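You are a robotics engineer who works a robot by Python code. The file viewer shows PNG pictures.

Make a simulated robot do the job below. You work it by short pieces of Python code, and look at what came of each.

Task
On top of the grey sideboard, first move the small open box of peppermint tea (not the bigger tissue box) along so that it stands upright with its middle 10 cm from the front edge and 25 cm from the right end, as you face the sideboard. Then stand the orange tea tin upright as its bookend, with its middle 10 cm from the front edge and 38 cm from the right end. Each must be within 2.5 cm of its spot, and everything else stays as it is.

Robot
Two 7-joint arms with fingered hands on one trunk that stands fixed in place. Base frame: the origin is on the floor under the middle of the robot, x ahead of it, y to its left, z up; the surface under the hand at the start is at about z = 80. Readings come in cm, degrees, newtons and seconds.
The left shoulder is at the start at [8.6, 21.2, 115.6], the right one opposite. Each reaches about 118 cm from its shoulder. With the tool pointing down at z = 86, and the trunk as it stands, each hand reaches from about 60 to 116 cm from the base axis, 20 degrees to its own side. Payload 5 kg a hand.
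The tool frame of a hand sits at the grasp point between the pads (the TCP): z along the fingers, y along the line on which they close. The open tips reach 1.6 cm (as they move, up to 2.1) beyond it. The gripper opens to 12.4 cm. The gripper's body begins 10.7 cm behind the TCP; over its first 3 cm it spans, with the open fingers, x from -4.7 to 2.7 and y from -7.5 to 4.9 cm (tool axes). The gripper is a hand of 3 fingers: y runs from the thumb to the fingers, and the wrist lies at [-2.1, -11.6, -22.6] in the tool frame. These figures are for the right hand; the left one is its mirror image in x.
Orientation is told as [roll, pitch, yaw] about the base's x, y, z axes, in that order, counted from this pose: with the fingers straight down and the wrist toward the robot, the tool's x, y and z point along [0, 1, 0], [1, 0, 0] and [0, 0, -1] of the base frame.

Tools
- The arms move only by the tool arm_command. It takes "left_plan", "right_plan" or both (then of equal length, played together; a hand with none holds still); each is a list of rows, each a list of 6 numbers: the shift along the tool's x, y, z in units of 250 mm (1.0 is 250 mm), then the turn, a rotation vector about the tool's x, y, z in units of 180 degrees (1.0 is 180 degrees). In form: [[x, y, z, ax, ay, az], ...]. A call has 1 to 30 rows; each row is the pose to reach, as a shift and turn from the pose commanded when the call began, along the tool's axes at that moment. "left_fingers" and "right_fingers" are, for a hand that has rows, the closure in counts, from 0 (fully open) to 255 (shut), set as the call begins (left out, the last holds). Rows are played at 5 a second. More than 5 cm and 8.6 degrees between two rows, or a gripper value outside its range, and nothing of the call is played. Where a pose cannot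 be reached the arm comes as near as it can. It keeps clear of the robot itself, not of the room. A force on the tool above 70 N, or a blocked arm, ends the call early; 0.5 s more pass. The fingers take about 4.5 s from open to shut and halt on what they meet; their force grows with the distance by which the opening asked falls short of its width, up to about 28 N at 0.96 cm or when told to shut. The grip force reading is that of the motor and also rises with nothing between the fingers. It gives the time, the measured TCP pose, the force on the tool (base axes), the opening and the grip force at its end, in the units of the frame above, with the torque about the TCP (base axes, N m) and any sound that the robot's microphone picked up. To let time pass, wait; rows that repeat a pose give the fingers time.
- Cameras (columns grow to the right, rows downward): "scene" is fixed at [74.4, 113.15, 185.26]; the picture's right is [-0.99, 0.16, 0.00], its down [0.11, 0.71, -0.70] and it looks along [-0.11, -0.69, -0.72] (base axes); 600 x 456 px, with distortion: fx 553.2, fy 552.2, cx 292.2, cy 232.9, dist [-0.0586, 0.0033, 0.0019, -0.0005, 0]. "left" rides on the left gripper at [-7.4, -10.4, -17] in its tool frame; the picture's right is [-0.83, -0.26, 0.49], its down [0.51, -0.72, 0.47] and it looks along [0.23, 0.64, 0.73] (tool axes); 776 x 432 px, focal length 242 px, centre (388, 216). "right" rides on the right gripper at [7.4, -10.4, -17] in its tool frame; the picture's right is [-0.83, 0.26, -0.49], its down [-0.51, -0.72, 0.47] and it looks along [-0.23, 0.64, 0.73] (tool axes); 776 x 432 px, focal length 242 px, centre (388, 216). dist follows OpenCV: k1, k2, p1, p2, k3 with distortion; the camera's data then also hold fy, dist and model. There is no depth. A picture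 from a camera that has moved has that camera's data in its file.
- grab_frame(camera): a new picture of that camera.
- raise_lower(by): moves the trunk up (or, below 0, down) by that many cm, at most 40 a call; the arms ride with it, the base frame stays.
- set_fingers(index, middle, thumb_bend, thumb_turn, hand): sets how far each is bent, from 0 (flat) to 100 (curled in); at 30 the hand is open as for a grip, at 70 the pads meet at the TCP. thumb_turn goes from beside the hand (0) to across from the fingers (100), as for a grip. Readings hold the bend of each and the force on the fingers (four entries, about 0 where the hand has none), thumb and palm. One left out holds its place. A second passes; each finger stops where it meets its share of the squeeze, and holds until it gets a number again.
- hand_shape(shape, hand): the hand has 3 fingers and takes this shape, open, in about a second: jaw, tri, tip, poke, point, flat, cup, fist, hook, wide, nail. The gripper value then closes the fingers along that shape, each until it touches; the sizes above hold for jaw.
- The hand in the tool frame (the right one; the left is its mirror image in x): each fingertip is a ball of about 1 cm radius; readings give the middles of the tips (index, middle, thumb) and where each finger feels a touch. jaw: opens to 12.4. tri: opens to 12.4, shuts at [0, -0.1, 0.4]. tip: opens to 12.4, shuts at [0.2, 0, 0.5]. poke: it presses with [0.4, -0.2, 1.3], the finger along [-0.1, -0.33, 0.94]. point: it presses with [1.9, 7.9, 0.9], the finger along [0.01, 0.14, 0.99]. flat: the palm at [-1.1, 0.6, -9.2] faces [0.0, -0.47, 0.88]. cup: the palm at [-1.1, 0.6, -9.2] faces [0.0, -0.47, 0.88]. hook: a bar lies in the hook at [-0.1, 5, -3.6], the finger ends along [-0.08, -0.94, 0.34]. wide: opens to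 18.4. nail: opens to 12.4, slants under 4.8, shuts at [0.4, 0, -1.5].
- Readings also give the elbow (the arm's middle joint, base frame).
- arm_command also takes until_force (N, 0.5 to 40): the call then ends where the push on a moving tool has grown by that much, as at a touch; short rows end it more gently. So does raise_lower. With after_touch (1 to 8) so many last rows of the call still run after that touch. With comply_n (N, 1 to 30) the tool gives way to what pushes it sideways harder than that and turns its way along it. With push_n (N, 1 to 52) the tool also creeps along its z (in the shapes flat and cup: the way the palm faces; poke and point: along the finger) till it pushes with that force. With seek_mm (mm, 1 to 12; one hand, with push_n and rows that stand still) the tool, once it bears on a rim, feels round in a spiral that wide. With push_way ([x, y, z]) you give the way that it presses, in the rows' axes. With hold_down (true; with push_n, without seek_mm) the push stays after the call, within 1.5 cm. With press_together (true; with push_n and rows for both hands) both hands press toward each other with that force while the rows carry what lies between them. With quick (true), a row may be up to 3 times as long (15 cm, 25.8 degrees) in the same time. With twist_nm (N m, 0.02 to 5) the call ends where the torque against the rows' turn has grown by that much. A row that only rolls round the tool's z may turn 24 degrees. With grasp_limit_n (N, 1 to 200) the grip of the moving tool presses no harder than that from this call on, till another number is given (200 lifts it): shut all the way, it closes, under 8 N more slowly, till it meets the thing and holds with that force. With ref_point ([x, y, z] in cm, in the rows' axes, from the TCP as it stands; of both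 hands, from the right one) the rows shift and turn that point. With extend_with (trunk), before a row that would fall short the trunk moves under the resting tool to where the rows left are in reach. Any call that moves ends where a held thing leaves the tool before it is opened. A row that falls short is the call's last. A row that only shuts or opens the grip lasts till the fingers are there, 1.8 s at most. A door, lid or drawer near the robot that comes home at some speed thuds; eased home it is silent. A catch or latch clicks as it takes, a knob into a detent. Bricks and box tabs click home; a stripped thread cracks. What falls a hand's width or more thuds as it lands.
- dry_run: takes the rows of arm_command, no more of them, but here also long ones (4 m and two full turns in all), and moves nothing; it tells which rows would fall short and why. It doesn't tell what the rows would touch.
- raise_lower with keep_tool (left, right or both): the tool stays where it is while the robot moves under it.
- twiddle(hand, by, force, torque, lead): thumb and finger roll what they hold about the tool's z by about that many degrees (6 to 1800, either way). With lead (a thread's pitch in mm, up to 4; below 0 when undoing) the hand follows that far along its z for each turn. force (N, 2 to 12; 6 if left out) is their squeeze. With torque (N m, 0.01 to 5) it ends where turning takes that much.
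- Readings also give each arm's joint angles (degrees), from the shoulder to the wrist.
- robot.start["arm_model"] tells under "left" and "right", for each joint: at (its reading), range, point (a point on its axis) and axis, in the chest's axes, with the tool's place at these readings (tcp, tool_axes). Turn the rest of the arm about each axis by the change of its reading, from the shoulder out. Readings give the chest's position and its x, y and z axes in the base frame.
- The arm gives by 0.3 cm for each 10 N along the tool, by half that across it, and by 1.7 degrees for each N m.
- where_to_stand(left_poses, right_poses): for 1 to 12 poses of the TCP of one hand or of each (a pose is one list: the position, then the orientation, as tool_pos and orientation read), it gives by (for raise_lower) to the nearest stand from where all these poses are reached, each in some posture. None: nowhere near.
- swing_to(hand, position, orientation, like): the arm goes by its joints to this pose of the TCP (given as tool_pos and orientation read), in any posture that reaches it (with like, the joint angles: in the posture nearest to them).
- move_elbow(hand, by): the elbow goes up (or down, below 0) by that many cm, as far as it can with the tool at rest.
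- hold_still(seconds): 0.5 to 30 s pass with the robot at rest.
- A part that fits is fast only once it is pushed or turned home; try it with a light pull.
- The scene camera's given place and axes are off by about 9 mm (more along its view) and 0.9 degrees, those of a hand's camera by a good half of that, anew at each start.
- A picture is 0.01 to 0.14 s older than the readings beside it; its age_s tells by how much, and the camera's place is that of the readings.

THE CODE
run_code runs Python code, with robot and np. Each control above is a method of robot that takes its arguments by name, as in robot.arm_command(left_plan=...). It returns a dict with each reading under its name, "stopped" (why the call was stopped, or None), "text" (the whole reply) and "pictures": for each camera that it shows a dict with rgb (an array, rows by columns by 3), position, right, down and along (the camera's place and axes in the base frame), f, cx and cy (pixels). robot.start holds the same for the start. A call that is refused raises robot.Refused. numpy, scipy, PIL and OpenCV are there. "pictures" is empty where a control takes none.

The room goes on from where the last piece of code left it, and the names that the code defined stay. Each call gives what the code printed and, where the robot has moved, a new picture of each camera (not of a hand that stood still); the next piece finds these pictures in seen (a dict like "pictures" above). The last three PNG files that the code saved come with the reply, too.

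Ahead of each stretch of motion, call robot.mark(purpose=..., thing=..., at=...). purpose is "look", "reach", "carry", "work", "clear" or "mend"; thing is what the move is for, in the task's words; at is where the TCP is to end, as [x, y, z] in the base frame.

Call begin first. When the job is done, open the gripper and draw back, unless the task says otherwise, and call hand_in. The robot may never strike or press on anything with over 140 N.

Request:
begin()

```text
The code runs in /workdir/runs/start0.
time: 0.0
left_tool_pos: [68.77, 26.95, 104.65]
left_orientation: [0.0, 0.0, 0.0]
left_force: [1.0, -0.6, 0.3]
left_torque: [-0.02, 0.03, -0.03]
left_grip_width: 12.36
left_finger_force: 0.1
left_shape: jaw
left_bend: [30.0, 30.0, 30.0, 97.0]
left_finger forces: [0.0, 0.0, 0.0, 0.0, 0.0, 0.1]
left_fingertips: [[-0.94, 7.11, 0.4], [1.53, 7.1, 0.45], [0.02, -7.25, 0.22]]
left_joint angles: [80.5, 38.9, -15.9, 122.7, 45.4, -115.1, 34.9]
left_elbow: [39.2, 50.6, 92.67]
right_tool_pos: [58.94, -28.29, 100.71]
right_orientation: [0.0, 0.0, 0.0]
right_force: [-0.5, 0.5, 0.2]
right_torque: [0.0, -0.06, 0.04]
right_grip_width: 12.37
right_finger_force: 0.0
right_shape: jaw
right_bend: [30.0, 30.0, 30.0, 97.0]
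right_finger forces: [0.0, 0.0, 0.0, 0.1, 0.1, 0.1]
right_fingertips: [[0.93, 7.07, 0.38], [-1.58, 7.17, 0.51], [0.12, -7.19, 0.25]]
right_joint angles: [68.2, 45.9, -8.2, 137.0, 51.2, -115.0, 40.9]
right_elbow: [30.95, -55.27, 90.18]
trunk travel left (down, up): [-34.9, 21.5]
chest position: [6.98, 0.05, 116.65]
chest axes: [[0.8423, 0.0, -0.539], [0.0, 1.0, 0.0], [0.539, 0.0, 0.8423]]
at 0 s; pictures: scene, right, left
```

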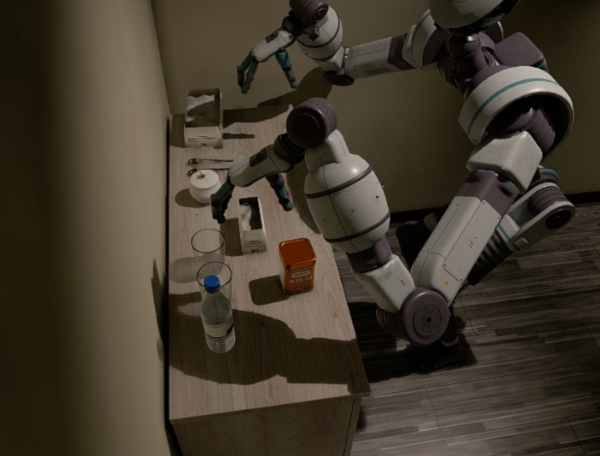

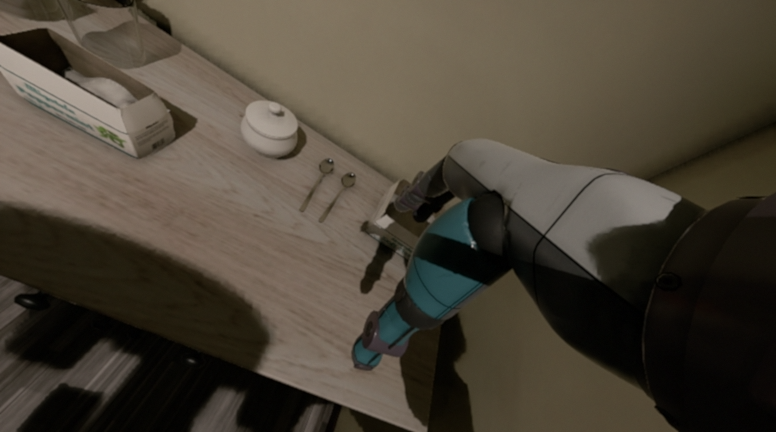

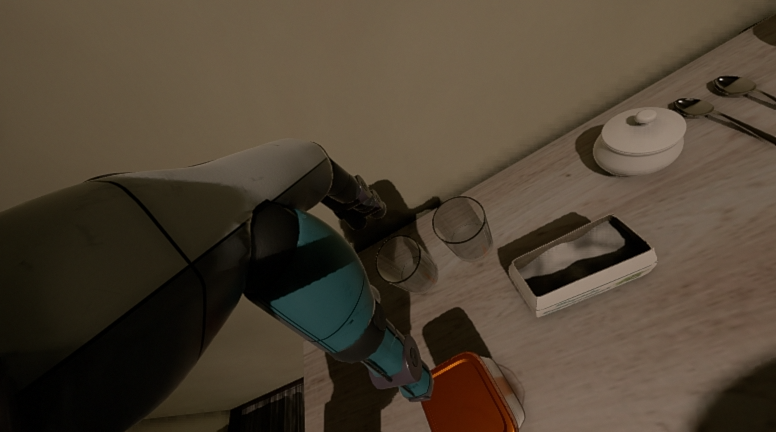

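```python
from PIL import Image
import cv2
P=robot.start['pictures']
for k,v in P.items():
    print(k,{a:b for a,b in v.items() if a!='rgb'})
print(robot.start['arm_model'])
def up(rgb,name,box=None,s=3,gam=0.7):
    im=rgb if box is None else rgb[box[1]:box[3],box[0]:box[2]]
    im=(255*(im/255.)**gam).astype(np.uint8)
    im=cv2.resize(im,None,fx=s,fy=s,interpolation=cv2.INTER_CUBIC)
    Image.fromarray(im).save(name)
up(P['scene']['rgb'],'s.png',(140,60,400,456),4)
up(P['right']['rgb'],'r.png',None,2)
up(P['left']['rgb'],'l.png',None,2)
```

```text
scene {'position': array([ 74.4 , 113.15, 185.26]), 'right': array([-0.9879,  0.1552,  0.    ]), 'down': array([ 0.1112,  0.7082, -0.6972]), 'along': array([-0.1082, -0.6888, -0.7169]), 'f': 553.2, 'cx': 292.2, 'cy': 232.9, 'fy': 552.2, 'dist': array([-0.0586,  0.0033,  0.0019, -0.0005,  0.    ]), 'model': 'radial', 'age_s': 0.066}
right {'position': array([ 48.65, -20.91, 117.85]), 'right': array([ 0.2627, -0.8293,  0.4931]), 'down': array([-0.7208, -0.5084, -0.4712]), 'along': array([ 0.6415, -0.2316, -0.7313]), 'f': 241.6, 'cx': 388.0, 'cy': 216.0, 'age_s': 0.029}
left {'position': array([ 58.42,  19.71, 121.61]), 'right': array([-0.261 , -0.8307, -0.4919]), 'down': array([-0.7225,  0.506 , -0.4712]), 'along': array([ 0.6402,  0.2325, -0.7322]), 'f': 241.6, 'cx': 388.0, 'cy': 216.0, 'age_s': 0.017}
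{'left': {'at': [80.52, 38.87, -15.87, 122.68, 45.38, -115.12, 34.91], 'range': [[-66.0, 170.0], [-23.0, 147.0], [-147.0, 147.0], [2.0, 144.0], [-164.0, 164.0], [-115.0, 115.0], [-172.0, 172.0]], 'point': [[2.0, 12.79, 0.0], [2.0, 21.17, 0.0], [13.02, 30.18, -1.84], [39.91, 50.43, -2.83], [40.91, 44.6, 10.5], [36.74, 29.04, 35.84], [41.89, 29.04, 33.92]], 'axis': [[0.0, -1.0, 0.0], [0.1647, 0.0, 0.9863], [-0.7679, -0.6276, 0.1282], [0.5504, -0.7488, -0.3691], [0.1388, 0.518, -0.844], [-0.1994, -0.8202, -0.5362], [-0.9372, -0.0001, 0.3487]], 'slides': [False, False, False, False, False, False, False], 'tcp': [58.64, 26.91, 23.08], 'tool_axes': [[-0.0002, 1.0, -0.0003], [0.8425, 0.0003, 0.5386], [0.5386, -0.0001, -0.8425]]}, 'right': {'at': [68.17, 45.86, -8.24, 137.02, 51.19, -114.98, 40.86], 'range': [[-66.0, 170.0], [-23.0, 147.0], [-147.0, 147.0], [2.0, 144.0], [-164.0, 164.0], [-115.0, 115.0], [-172.0, 172.0]], 'point': [[2.0, -12.8, 0.0], [2.0, -21.17, 0.0], [11.28, -31.47, -3.72], [34.59, -55.14, -9.23], [35.18, -48.26, 3.61], [30.46, -30.45, 27.32], [35.62, -30.45, 25.41]], 'axis': [[0.0, -1.0, 0.0], [-0.3719, 0.0, -0.9283], [0.6465, -0.7176, -0.259], [-0.6059, -0.6893, 0.3972], [-0.157, 0.593, 0.7897], [0.228, -0.7563, 0.6133], [0.9373, 0.0, -0.3485]], 'slides': [False, False, False, False, False, False, False], 'tcp': [52.37, -28.31, 14.57], 'tool_axes': [[0.0, 1.0, 0.0], [0.8424, 0.0, 0.5389], [0.5389, 0.0, -0.8424]]}}
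at 0 s; pictures: s.png, r.png, l.png
```

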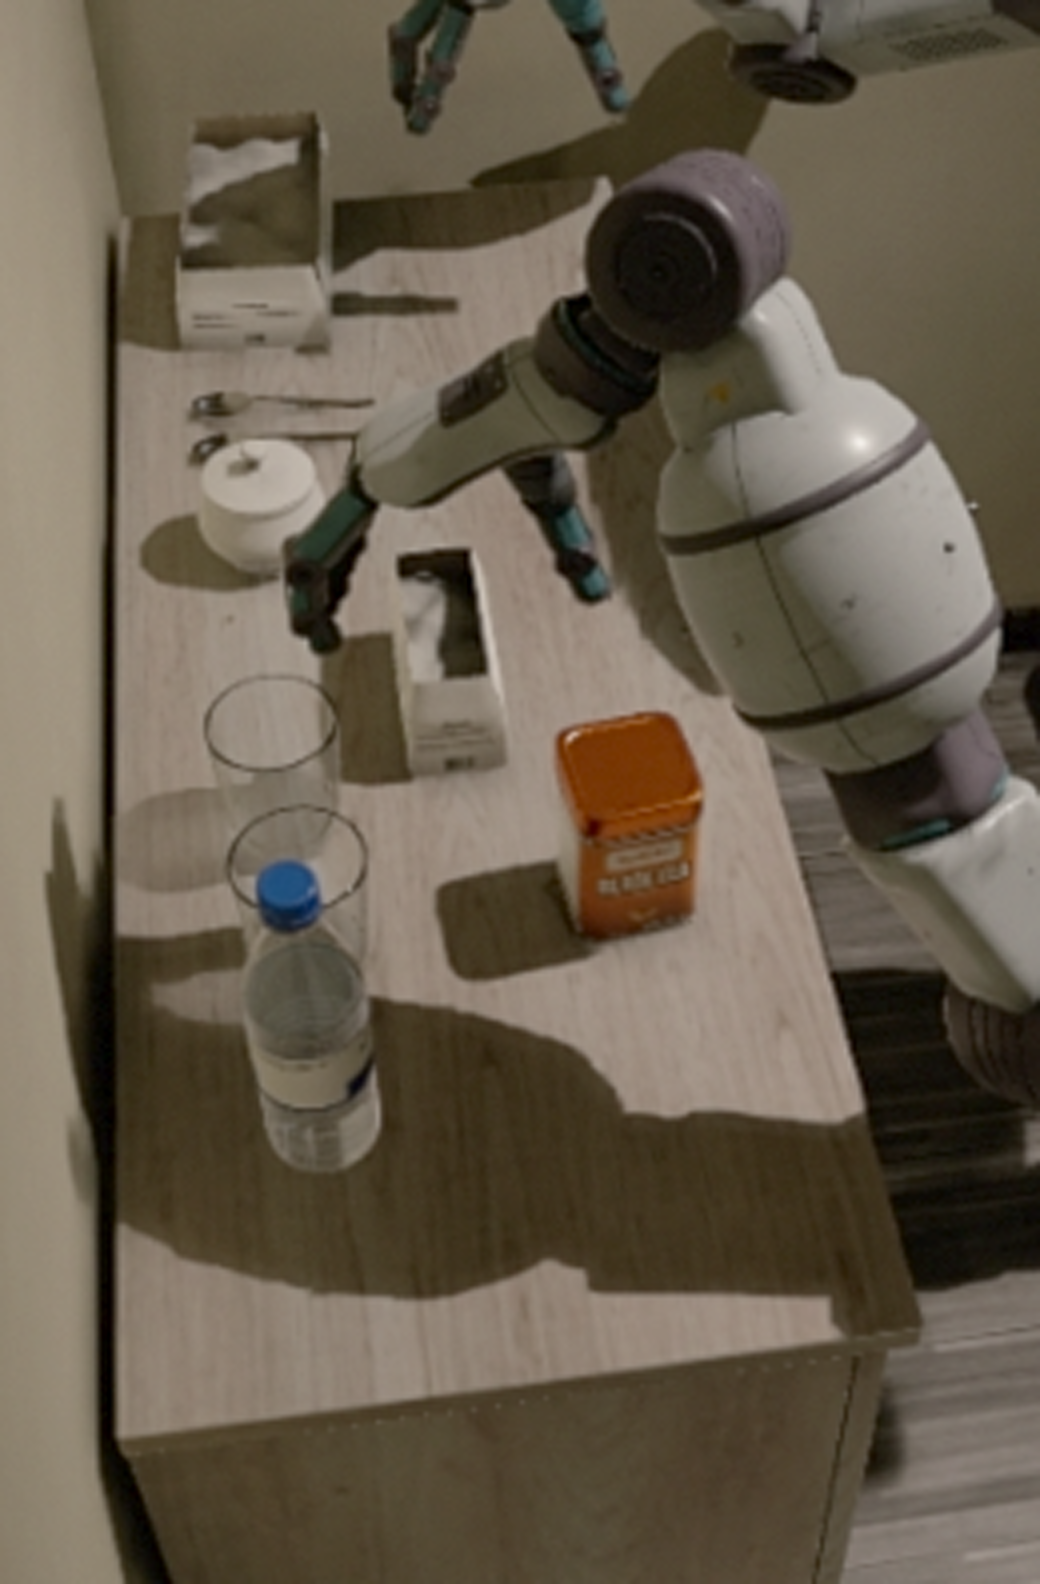

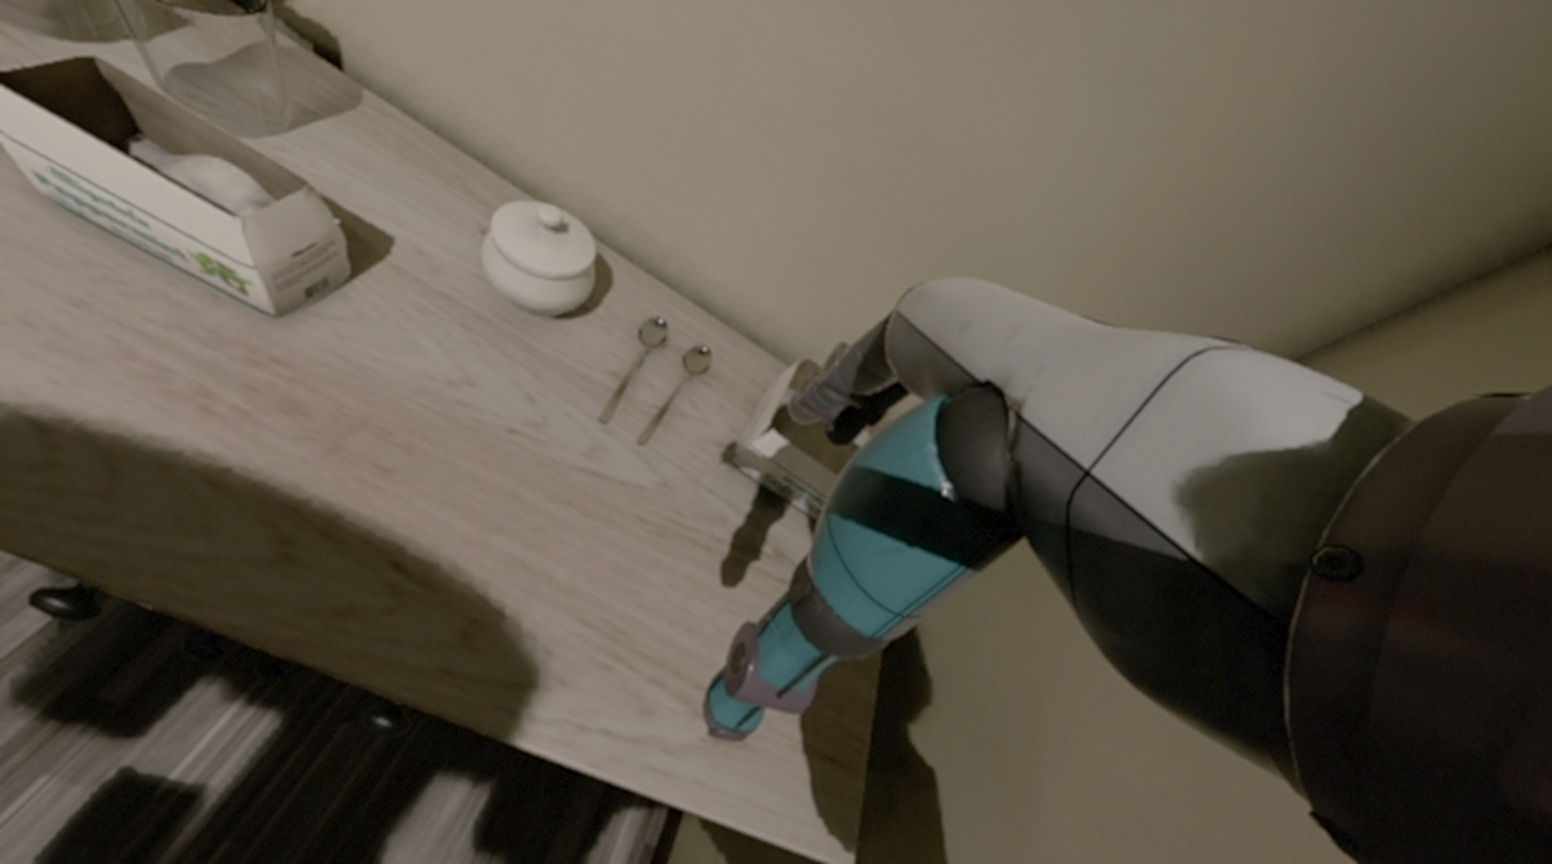

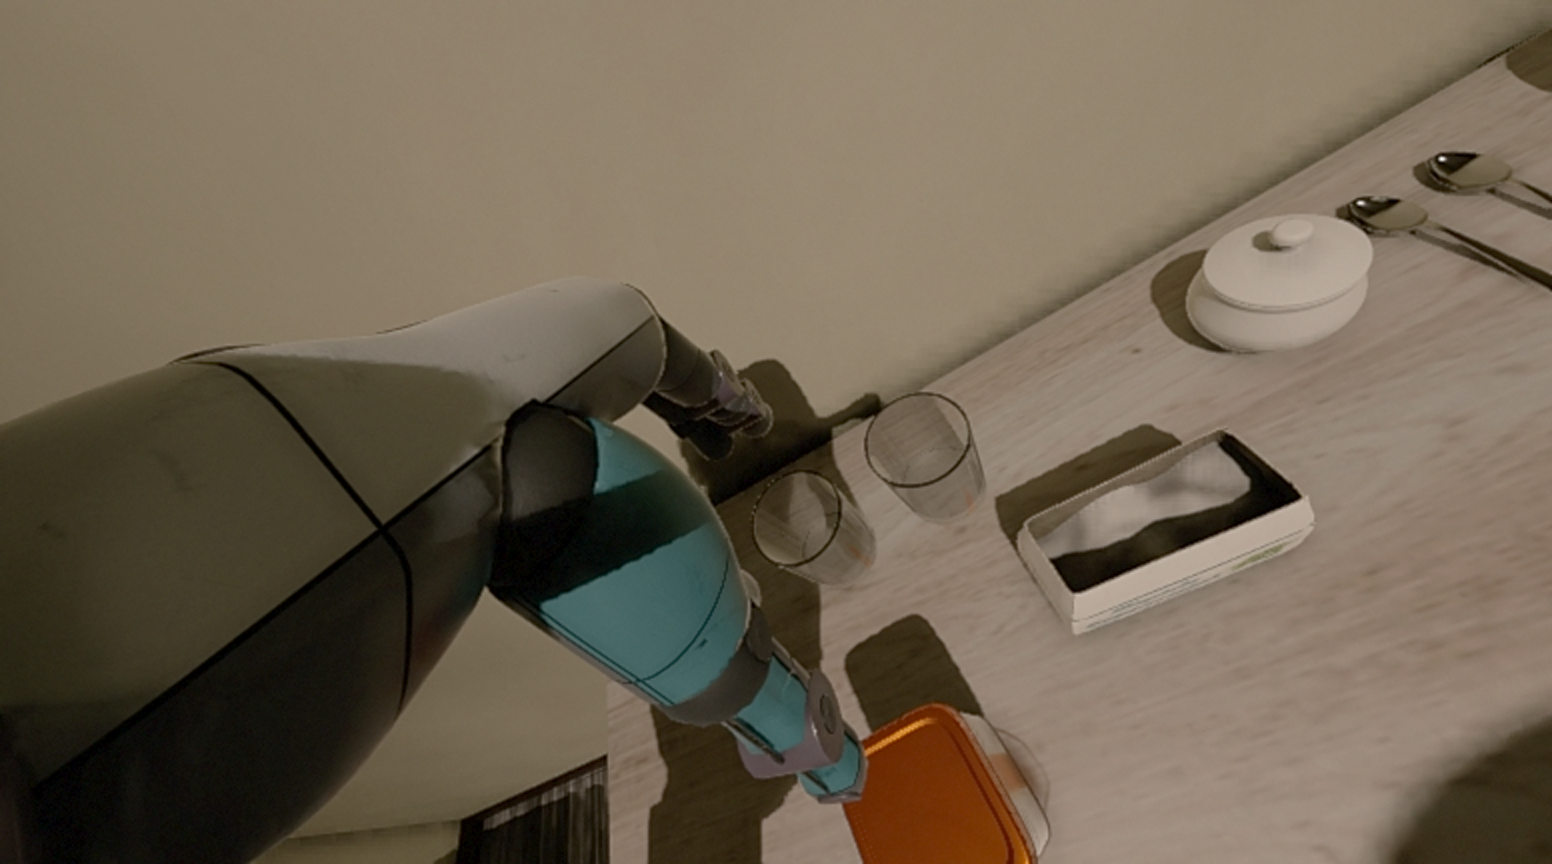

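```python
def ray(c,u,v):
    fx=c['f'];fy=c.get('fy',fx)
    if 'dist' in c:
        K=np.array([[fx,0,c['cx']],[0,fy,c['cy']],[0,0,1]])
        x,y=cv2.undistortPoints(np.array([[[u,v]]],float),K,np.array(c['dist'],float))[0,0]
    else: x,y=(u-c['cx'])/fx,(v-c['cy'])/fy
    d=np.array(c['right'])*x+np.array(c['down'])*y+np.array(c['along'])
    return np.array(c['position'],float),d/np.linalg.norm(d)
def hit(c,u,v,z=80):
    o,d=ray(c,u,v);return o+d*(z-o[2])/d[2]
def tri(*obs):
    A=np.zeros((3,3));b=np.zeros(3);R=[ray(*o) for o in obs]
    for o,d in R:
        M=np.eye(3)-np.outer(d,d);A+=M;b+=M@o
    p=np.linalg.solve(A,b)
    return p.round(2),[round(float(np.linalg.norm(np.cross(p-o,d))),2) for o,d in R]
def proj(c,p):
    q=np.array(p,float)-c['position']
    x,y,z=q@c['right'],q@c['down'],q@c['along']
    x/=z;y/=z
    if 'dist' in c:
        k1,k2,p1,p2,k3=c['dist'];r2=x*x+y*y;f=1+k1*r2+k2*r2*r2
        x,y=x*f+2*p1*x*y+p2*(r2+2*x*x),y*f+p1*(r2+2*y*y)+2*p2*x*y
    return np.array([c['f']*x+c['cx'],c.get('fy',c['f'])*y+c['cy']])
S,L,R=P['scene'],P['left'],P['right']
s=lambda u,v:(S,140+(u+.5)/4-.5,60+(v+.5)/4-.5)
l=lambda u,v:(L,(u+.5)/2-.5,(v+.5)/2-.5)
r=lambda u,v:(R,(u+.5)/2-.5,(v+.5)/2-.5)
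print('knob',tri(s(258,458),l(1292,232),r(551,214)))
print('spoon1',tri(s(220,404),l(1468,170),r(697,360)))
print('spoon2',tri(l(1387,214),r(654,332)))
print('spoon end',tri(s(373,403),r(642,441)))
print('box bottom front left',tri(s(507,764),l(1076,634)))
print('box top front left',tri(s(491,677),l(1074,594)))
print('box top back left',tri(s(413,684),l(1024,522),r(95,57)))
print('box top back right',tri(s(398,553),l(1225,430),r(308,184)))
print('box top front right',tri(s(472,549),l(1306,498),r(241,217)))
for n,o in dict(FL=s(920,1328),BL=s(118,1440),BR=s(122,217),FR=s(608,177),F1=s(765,745),F2=s(860,1105),rFR=r(853,863),rR=r(880,660),rF0=r(0,550),rF1=r(520,745),rF2=r(680,808),rB=r(365,88),rB2=r(780,360),lB=l(930,383),lB2=l(1500,57),lL=l(608,700),lL2=l(608,850)).items():
    print(n,hit(*o).round(1))
up(R['rgb'],'r.png',(0,0,220,180),6)
up(L['rgb'],'l.png',(400,180,680,432),5)
up(S['rgb'],'s.png',(220,180,340,310),9)
```

```text
knob (array([79.79, -6.44, 88.94]), [0.85, 1.08, 0.99])
spoon1 (array([ 82.33, -22.02,  81.36]), [0.85, 1.41, 0.8])
spoon2 (array([ 81.15, -16.81,  82.62]), [0.88, 0.88])
spoon end (array([ 71.91, -21.16,  80.47]), [0.4, 0.4])
box bottom front left (array([65.26, 17.06, 79.42]), [0.8, 0.8])
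box top front left (array([66.05, 16.29, 86.74]), [0.69, 0.69])
box top back left (array([71.29, 16.55, 87.68]), [0.32, 1.01, 0.79])
box top back right (array([71.  ,  4.42, 87.97]), [0.53, 1.15, 0.83])
box top front right (array([66.24,  4.43, 87.86]), [0.57, 1.33, 1.09])
FL [49.7 60.1 80. ]
BL [91.1 59.9 80. ]
BR [ 90.6 -50.1  80. ]
FR [ 49.  -49.6  80. ]
F1 [49.3 18.2 80. ]
F2 [49.7 46.2 80. ]
rFR [ 50.1 -49.7  80. ]
rR [ 64.7 -49.9  80. ]
rF0 [49.7  1.7 80. ]
rF1 [ 49.7 -24.4  80. ]
rF2 [ 49.6 -35.5  80. ]
rB [91.9 18.  80. ]
rB2 [ 91.9 -30.2  80. ]
lB [89.7 15.6 80. ]
lB2 [ 89.  -33.3  80. ]
lL [75.2 60.3 80. ]
lL2 [63. 61. 80.]
at 0 s; pictures: r.png, l.png, s.png
```

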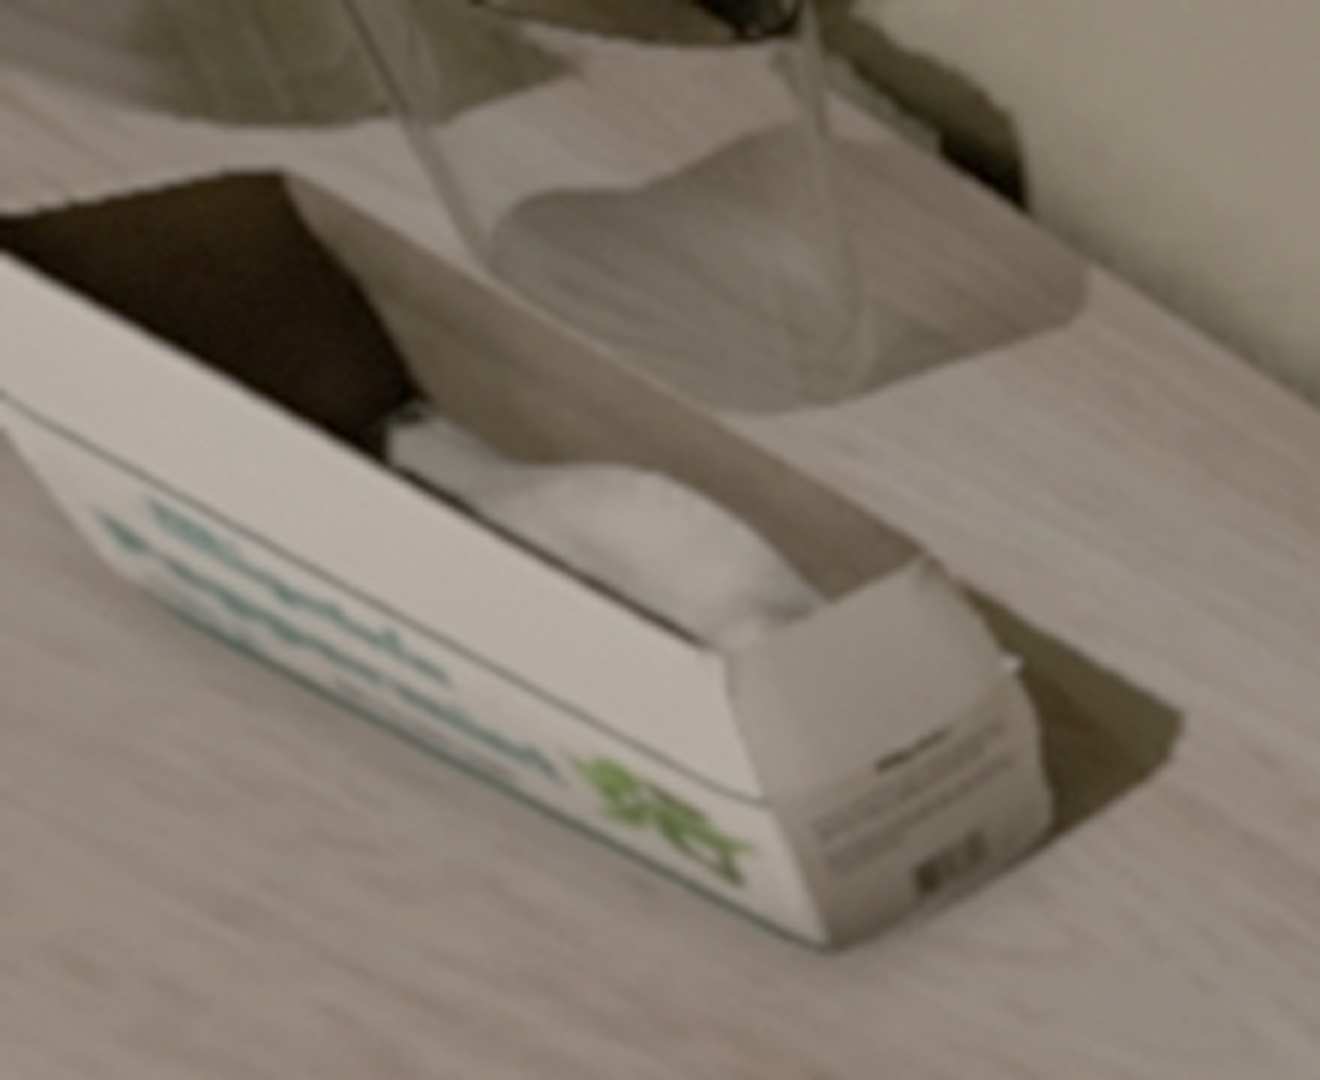

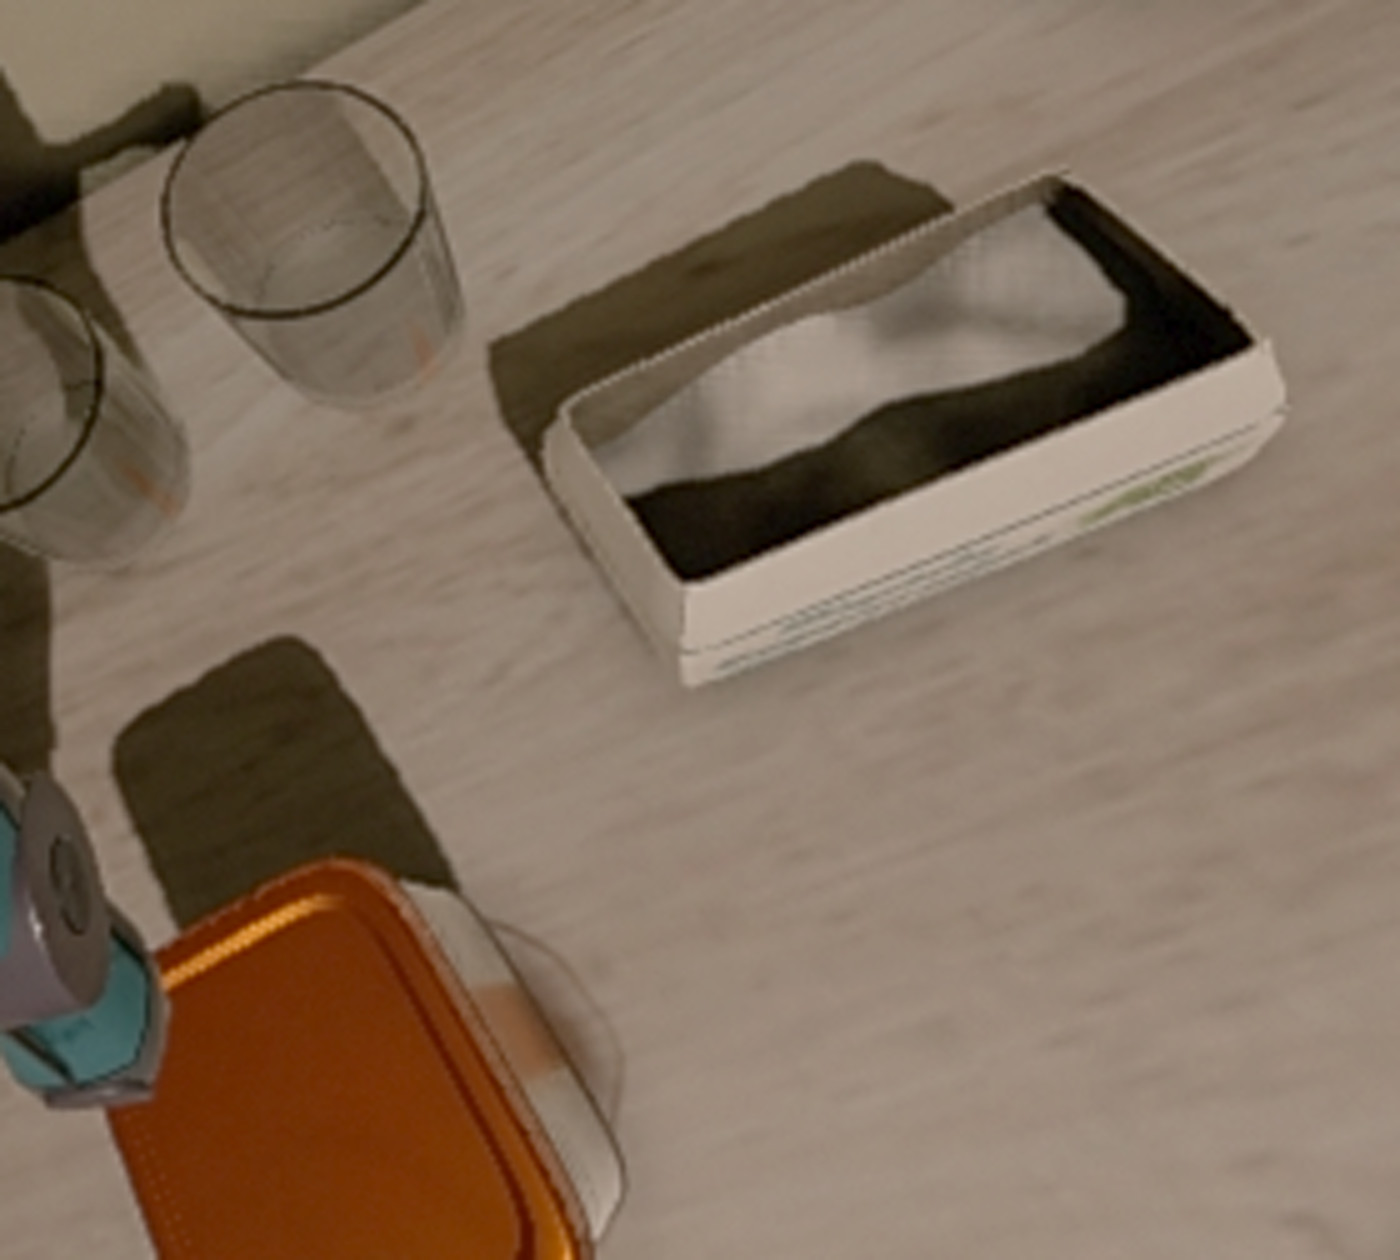

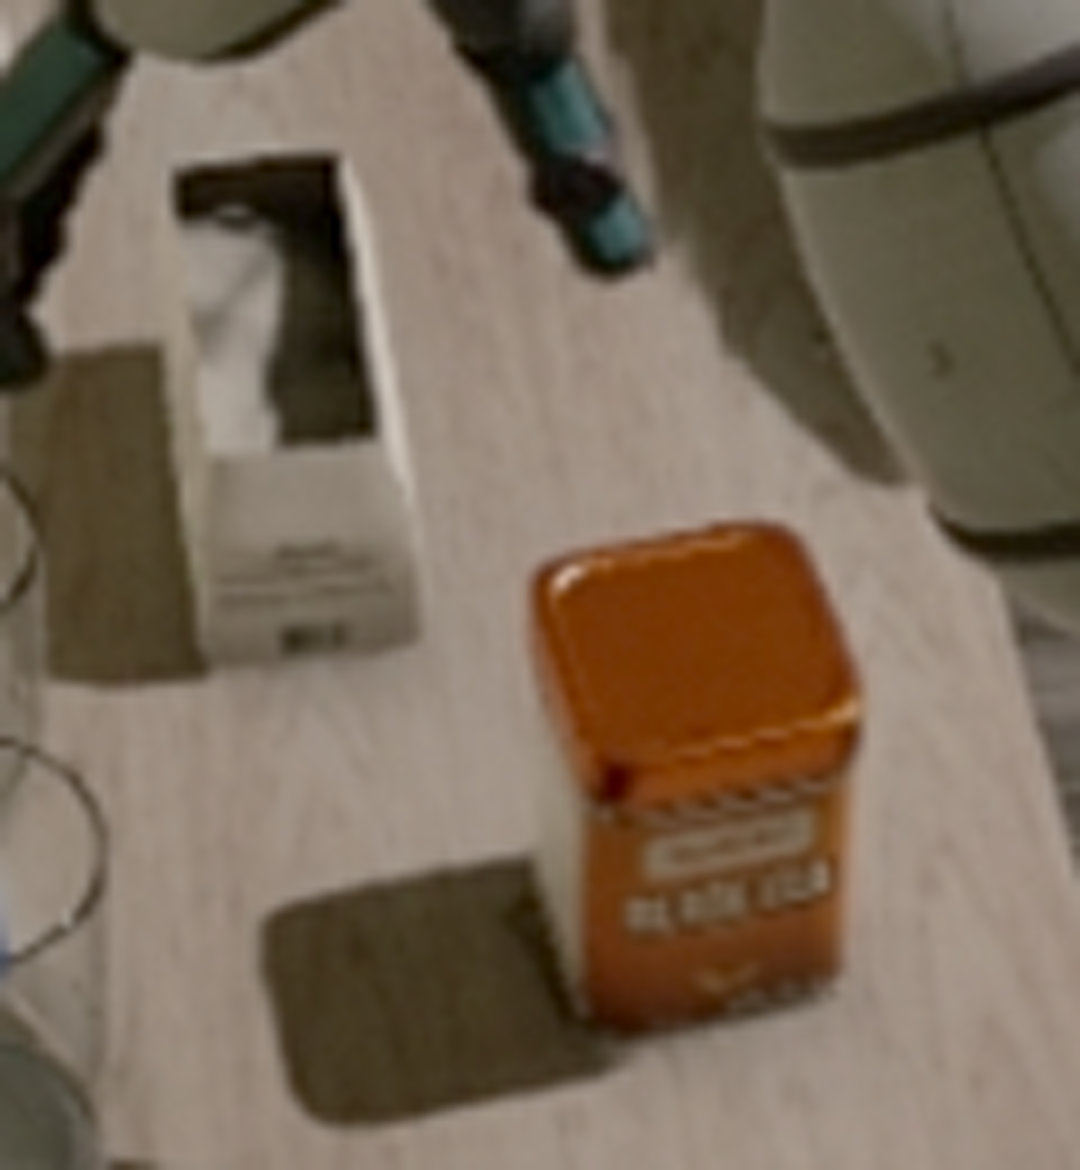

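```python
from scipy.optimize import least_squares
from scipy.spatial.transform import Rotation as Ro
def crop(c,x0,y0,k): return lambda u,v:(c,x0+(u+.5)/k-.5,y0+(v+.5)/k-.5)
s4=crop('S',140,60,4);l2=crop('L',0,0,2);r2=crop('R',0,0,2)
r6=crop('R',0,0,6);l5=crop('L',400,180,5);s9=crop('S',220,180,9)
C0={'S':S,'L':L,'R':R}
def adj(c,d):
    c=dict(c);M=Ro.from_rotvec(np.radians(d[3:])).as_matrix()
    c['position']=c['position']+d[:3]
    for k in('right','down','along'):c[k]=M@c[k]
    return c
pts={'knob':[s4(258,458),l2(1292,232),r2(551,214)],
'sp1':[s4(220,404),l2(1468,170),r2(697,360)],
'sp2':[l2(1387,214),r2(654,332)],
'spe':[s4(373,403),r2(642,441)],
'bBFL':[s9(420,642),l5(686,686)],
'bTFL':[s9(381,441),l5(684,584)],
'bTBL':[s9(210,457),l5(562,405),r6(283,173)],
'bTBR':[s9(172,170),l5(1060,172),r6(925,552)],
'bTFR':[s9(342,153),l5(1262,342),r6(720,652)],
'bMFR':[l5(1286,405),r6(768,802)],
}
flat={'bBFR':[r6(828,952)],'bBBR':[r6(1052,835)],'bBBL':[s9(210,668)]}
edges={'F':[s4(920,1328),s4(608,177),s4(765,745),s4(860,1105),r2(853,863),r2(0,550),r2(520,745),r2(680,808)],
'B':[s4(118,1440),s4(122,217),r2(365,88),r2(780,360),l2(930,383),l2(1500,57)],
'R':[s4(122,217),s4(608,177),r2(853,863),r2(880,660)],
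'L':[s4(920,1328),s4(118,1440),l2(608,700),l2(608,850)]}
R0=np.array([[0,1,0],[1,0,0],[0,0,-1.]]).T
st=robot.start
def tip(h,i): return np.array(st[h+'_tool_pos'])+R0@np.array(st[h+'_fingertips'][i])
for h in('left','right'):
    for i in range(3): print(h,i,((proj(S,tip(h,i))-[140,60]+.5)*4).round())
known=[(tip('left',2),s4(591,583)),(tip('right',2),s4(616,98)),(tip('left',1),s4(323,636)),(tip('right',0),s4(419,119))]
names=list(pts)
def unpack(x):
    C={k:adj(C0[k],x[6*i:6*i+6]) for i,k in enumerate('SLR')}
    return C,x[18:24],x[24:].reshape(-1,3)
def res(x):
    C,T,X=unpack(x);o=[]
    o+=list(x[0:3]/.6)+list(x[3:6]/.55)+list(x[6:9]/.35)+list(x[9:12]/.35)+list(x[12:15]/.35)+list(x[15:18]/.35)
    for n,p in zip(names,X):
        for c,u,v in pts[n]: o+=list((proj(C[c],p)-[u,v])/.8)
    o.append((X[names.index('bBFL')][2]-T[4])/.1);o.append((X[names.index('spe')][2]-T[4]-.3)/.3)
    a=np.radians(T[5]);ex=np.array([np.cos(a),np.sin(a),0]);ey=np.array([-np.sin(a),np.cos(a),0])
    for e,ax,val in(('F',ex,T[0]),('B',ex,T[1]),('R',ey,T[2]),('L',ey,T[3])):
        for c,u,v in edges[e]: o.append((hit(C[c],u,v,T[4])@ax-val)/.25)
    for p,(c,u,v) in known:o+=list((proj(C[c],p)-[u,v])/1.)
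    o.append((T[4]-80)/1)
    return np.array(o)
x0=np.r_[np.zeros(18),49.6,90.8,-49.8,60,80,0,np.concatenate([tri(*[(C0[c],u,v) for c,u,v in pts[n]])[0] for n in names])]
f=least_squares(res,x0,loss='soft_l1');C,T,X=unpack(f.x)
print(f.cost,f.x[:18].round(2).reshape(3,6),T.round(2))
for n,p in zip(names,X):print(n,p.round(2))
for n,((c,u,v),) in flat.items():print(n,hit(C[c],u,v,T[4]).round(2))
for o in [s9(592,1035),s9(840,988),l5(455,890),l5(625,1190)]:print('tin base',hit(C[o[0]],o[1],o[2],T[4]).round(2))
print('tin top corner',tri((C['S'],)+s9(545,565)[1:],(C['L'],)+l5(350,860)[1:]))
for z in(89,90,91,92):
    print(z,[hit(C['S'],*s9(*p)[1:],z).round(1)[:2] for p in[(525,562),(792,513),(868,708),(590,775)]],[hit(C['L'],*l5(*p)[1:],z).round(1)[:2] for p in[(165,935),(300,865),(410,910),(580,1230),(108,1120),(160,1255)]])
```

```text
left 0 [330. 599.]
left 1 [333. 631.]
left 2 [599. 580.]
right 0 [423. 123.]
right 1 [419. 106.]
right 2 [617.  99.]
16.496095136812972 [[-0.36 -0.38  0.26  0.16  0.22  0.18]
 [ 1.16  0.02 -0.69  0.07 -0.2   0.79]
 [-0.71  0.23 -0.11  0.11  0.33 -0.05]] [ 48.91  90.35 -49.03  60.16  80.27  -0.13]
knob [79.95 -5.93 89.01]
sp1 [ 82.62 -21.6   80.98]
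sp2 [ 82.58 -16.56  81.01]
spe [ 71.27 -21.01  80.43]
bBFL [65.64 17.6  80.28]
bTFL [66.39 16.82 87.9 ]
bTBL [71.17 16.84 87.9 ]
bTBR [71.1   4.94 88.03]
bTFR [66.35  4.8  87.97]
bMFR [65.64  4.13 85.07]
bBFR [65.68  4.2  80.27]
bBBR [71.32  3.75 80.27]
bBBL [71.68 17.58 80.27]
tin base [62.84 32.17 80.27]
tin base [56.05 31.59 80.27]
tin base [63.18 25.72 80.27]
tin base [56.46 25.1  80.27]
tin top corner (array([63.17, 25.74, 91.85]), [0.09, 0.09])
89 [array([63.3, 22.9]), array([55.9, 22.2]), array([55.2, 29.4]), array([62.6, 30.6])] [array([63.6, 31.1]), array([63.9, 27.4]), array([62.4, 25.5]), array([56.8, 25. ]), array([60.7, 33.8]), array([58.2, 33.5])]
90 [array([63.4, 23.9]), array([56.1, 23.1]), array([55.4, 30.2]), array([62.7, 31.4])] [array([63.5, 30.8]), array([63.8, 27.2]), array([62.3, 25.3]), array([56.9, 24.9]), array([60.7, 33.4]), array([58.3, 33. ])]
91 [array([63.5, 24.8]), array([56.3, 24.1]), array([55.6, 31.1]), array([62.9, 32.3])] [array([63.3, 30.4]), array([63.6, 27. ]), array([62.2, 25.2]), array([57. , 24.7]), array([60.6, 32.9]), array([58.3, 32.6])]
92 [array([63.6, 25.7]), array([56.5, 25. ]), array([55.8, 32. ]), array([63. , 33.1])] [array([63.2, 30. ]), array([63.5, 26.7]), array([62.1, 25. ]), array([57. , 24.5]), array([60.6, 32.5]), array([58.4, 32.2])]
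at 0 s; pictures: none, as the robot has not moved
```

```python
def Rm(rpy): return Ro.from_euler('xyz',rpy,degrees=True).as_matrix()@R0
cmd={h:(np.array(st[h+'_tool_pos'],float),np.array([0,0,0.])) for h in('left','right')}
def rows(h,poses):
    p0,o0=cmd[h];A=Rm(o0);out=[]
    for p,o in poses:
        out.append(list(A.T@(np.array(p,float)-p0)/25)+list(Ro.from_matrix(A.T@Rm(o)).as_rotvec()/np.pi))
    return [[float(a) for a in r_] for r_ in out]
Z=[0,0,0]
print(robot.dry_run(right_plan=rows('right',[([66,0,96],Z),([68.6,10.8,92],Z),([68.6,10.8,83.3],Z),([68.6,10.8,88],Z),([60,-10,88],Z),([59.2,-24.3,87],Z),([59.2,-24.3,83.3],Z),([59.2,-24.3,93],Z),([60,-36,100],Z)]))['text'])
Y=[0,0,5.5]
print(robot.dry_run(left_plan=rows('left',[([59.7,28.8,97],Y),([59.7,28.8,87.3],Y),([59.7,28.8,91],Y),([59.5,10,92],Z),([59.2,-11.3,91],Z),([59.2,-11.3,87.3],Z),([59.2,-11.3,98],Z),([62,10,102],Z)]))['text'])
for n,o in dict(g1=[s4(272,722),l2(918,440)],g2=[s4(297,857),l2(796,518)]).items(): print(n,tri(*[(C[c],u,v) for c,u,v in o]))
print('tissue',[hit(C['S'],*s4(*p)[1:],80.2).round(1) for p in[(182,348),(330,347)]])
```

```text
every row is in reach
right fingertips at the last pose, as now bent (base frame): [[67.1, -35.1, 99.6], [67.2, -37.6, 99.5], [52.8, -36.0, 99.8]]
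every row is in reach
left fingertips at the last pose, as now bent (base frame): [[69.1, 9.1, 101.5], [69.1, 11.6, 101.4], [54.8, 10.0, 101.7]]
g1 (array([79.78, 19.9 , 89.01]), [0.08, 0.08])
g2 (array([78.78, 30.95, 89.26]), [0.17, 0.17])
tissue [array([ 85.5, -30.2,  80.2]), array([ 74. , -28.6,  80.2])]
at 0 s; pictures: scene
```

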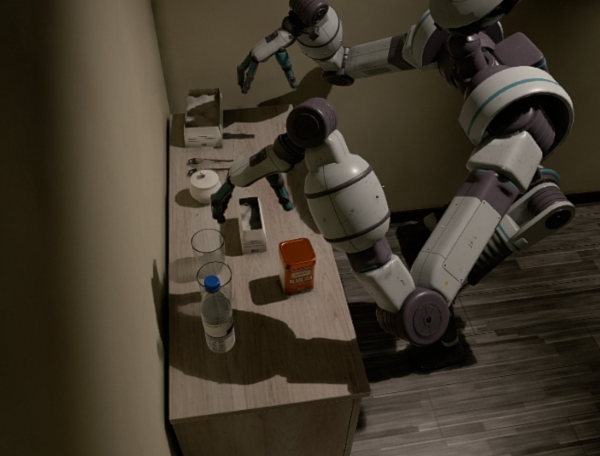

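```python
from scipy.interpolate import PchipInterpolator
log=[]
def path(h,wps,o=None,step=3.8,rad=4.):
    p0,o0=cmd[h];o=o0 if o is None else np.array(o,float)
    W=[p0]+[np.array(w,float) for w in wps];Q=[W[0]]
    for a,b,c in zip(W,W[1:],W[2:]):
        la,lc=np.linalg.norm(a-b),np.linalg.norm(c-b)
        A=b+(a-b)*min(rad/la,.5);B=b+(c-b)*min(rad/lc,.5)
        Q+=[(1-t)**2*A+2*t*(1-t)*b+t*t*B for t in np.linspace(0,1,12)]
    Q=np.array(Q+[W[-1]]);d=np.r_[0,np.cumsum(np.linalg.norm(np.diff(Q,axis=0),axis=1))]
    n=int(max(2,np.ceil(d[-1]*1.5/step)));t=np.arange(1,n+1)/n;u=3*t*t-2*t**3
    return [(np.array([np.interp(k*d[-1],d,Q[:,i]) for i in range(3)]),o0+(o-o0)*k) for k in u]
def show(q,h):
    print('stopped',q['stopped'])
    for k in('tool_pos','orientation','force','torque','grip_width','finger_force','finger forces','fingertips','joint angles','elbow'): print(' ',k,q.get(h+'_'+k))
def go(h,poses,fingers=None,**kw):
    a={h+'_plan':rows(h,poses)}
    if fingers is not None:a[h+'_fingers']=fingers
    q=robot.arm_command(**a,**kw);log.append(q)
    cmd[h]=(np.array(poses[-1][0],float),np.array(poses[-1][1],float)) if not q['stopped'] else (np.array(q[h+'_tool_pos'],float),np.array(q[h+'_orientation'],float))
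    show(q,h);return q
robot.mark(purpose='reach',thing='small open box of peppermint tea',at=[68.6,10.8,92.5])
q=go('right',path('right',[[67,4,95],[68.6,10.8,92.5]]),fingers=50)
print(q['text'])
```

```text
stopped None
  tool_pos [68.53, 10.77, 92.68]
  orientation [-0.1, 0.1, 0.0]
  force [0.4, -0.3, -0.2]
  torque [0.01, 0.0, 0.0]
  grip_width 9.87
  finger_force 0.0
  finger forces [0.1, 0.0, 0.0, 0.0, 0.1, 0.0]
  fingertips [[0.9, 5.94, 0.47], [-1.63, 6.01, 0.49], [0.08, -6.07, 0.41]]
  joint angles [106.1, 19.5, -72.8, 113.1, 41.6, -102.9, 79.7]
  elbow [53.18, -33.73, 103.45]
time: 3.8
left_tool_pos: [68.77, 26.96, 104.65]
left_orientation: [0.0, 0.0, 0.0]
left_force: [-0.5, -0.2, 0.3]
left_torque: [-0.02, 0.01, 0.03]
left_grip_width: 12.36
left_finger_force: 0.0
left_shape: jaw
left_bend: [30.0, 30.0, 30.0, 97.0]
left_finger forces: [0.1, 0.1, 0.1, 0.0, 0.0, 0.0]
left_fingertips: [[-0.94, 7.11, 0.4], [1.53, 7.1, 0.45], [0.02, -7.25, 0.22]]
left_joint angles: [80.6, 38.9, -15.9, 122.7, 45.4, -115.2, 34.9]
left_elbow: [39.2, 50.6, 92.67]
right_tool_pos: [68.53, 10.77, 92.68]
right_orientation: [-0.1, 0.1, 0.0]
right_force: [0.4, -0.3, -0.2]
right_torque: [0.01, 0.0, 0.0]
right_grip_width: 9.87
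right_finger_force: 0.0
right_shape: jaw
right_bend: [38.0, 38.0, 39.0, 98.0]
right_finger forces: [0.1, 0.0, 0.0, 0.0, 0.1, 0.0]
right_fingertips: [[0.9, 5.94, 0.47], [-1.63, 6.01, 0.49], [0.08, -6.07, 0.41]]
right_joint angles: [106.1, 19.5, -72.8, 113.1, 41.6, -102.9, 79.7]
right_elbow: [53.18, -33.73, 103.45]
right joints allow a turn about the tool's z of: [60.0, -220.0]
trunk travel left (down, up): [-34.9, 21.5]
chest position: [7.0, 0.06, 116.62]
chest axes: [[0.842, 0.0, -0.5394], [0.0, 1.0, -0.0001], [0.5394, 0.0001, 0.842]]
at 4 s; pictures: scene, right
```

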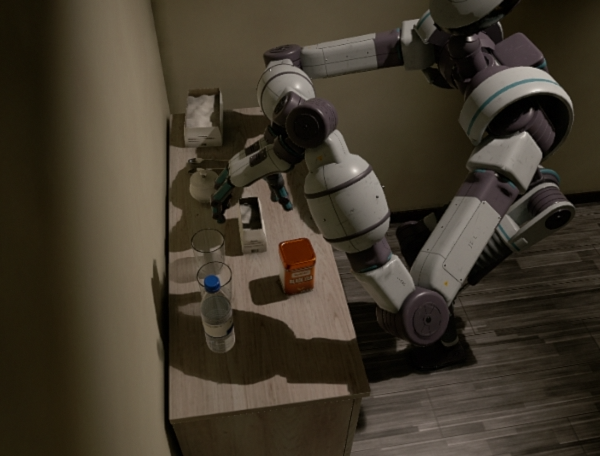

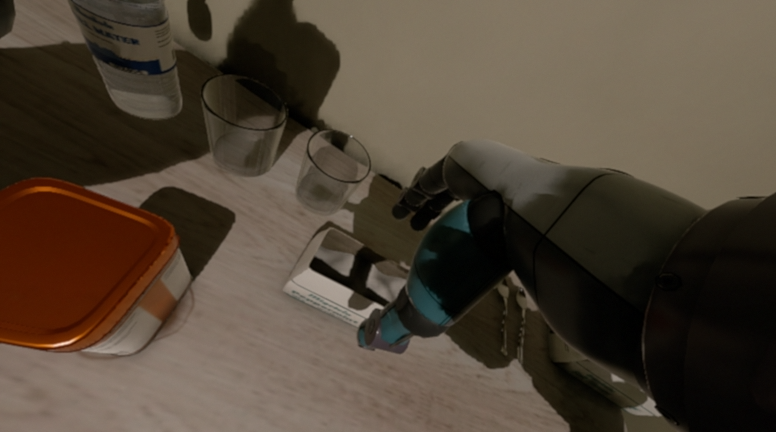

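```python
R1=seen['right'];S1=seen['scene']
dR=f.x[12:18];dL=f.x[6:12];dS=f.x[:6]
def overlay(c,polys,name,box,k):
    im=c['rgb'][box[1]:box[3],box[0]:box[2]];im=(255*(im/255.)**.65).astype(np.uint8)
    im=cv2.resize(im,None,fx=k,fy=k,interpolation=cv2.INTER_CUBIC)
    for pl in polys:
        uv=np.array([(proj(c,p)-box[:2]+.5)*k-.5 for p in pl]).round().astype(np.int32)
        cv2.polylines(im,[uv],True,(0,255,0),1)
    Image.fromarray(im).save(name)
def rect(x,y,z,w,l_,a=0):
    a=np.radians(a);return [[x+i*w/2*np.cos(a)-j*l_/2*np.sin(a),y+i*w/2*np.sin(a)+j*l_/2*np.cos(a),z] for i,j in((-1,-1),(1,-1),(1,1),(-1,1))]
overlay(adj(R1,dR),[rect(68.6,10.8,80.27,6,13.6),rect(68.7,10.8,87.9,4.8,12),rect(59.7,28.8,91.8,7.2,7.2,5.5),rect(59.7,28.8,80.27,7,7,5.5)],'r.png',(0,130,460,400),3)
```

```text
at 4 s; pictures: r.png
```

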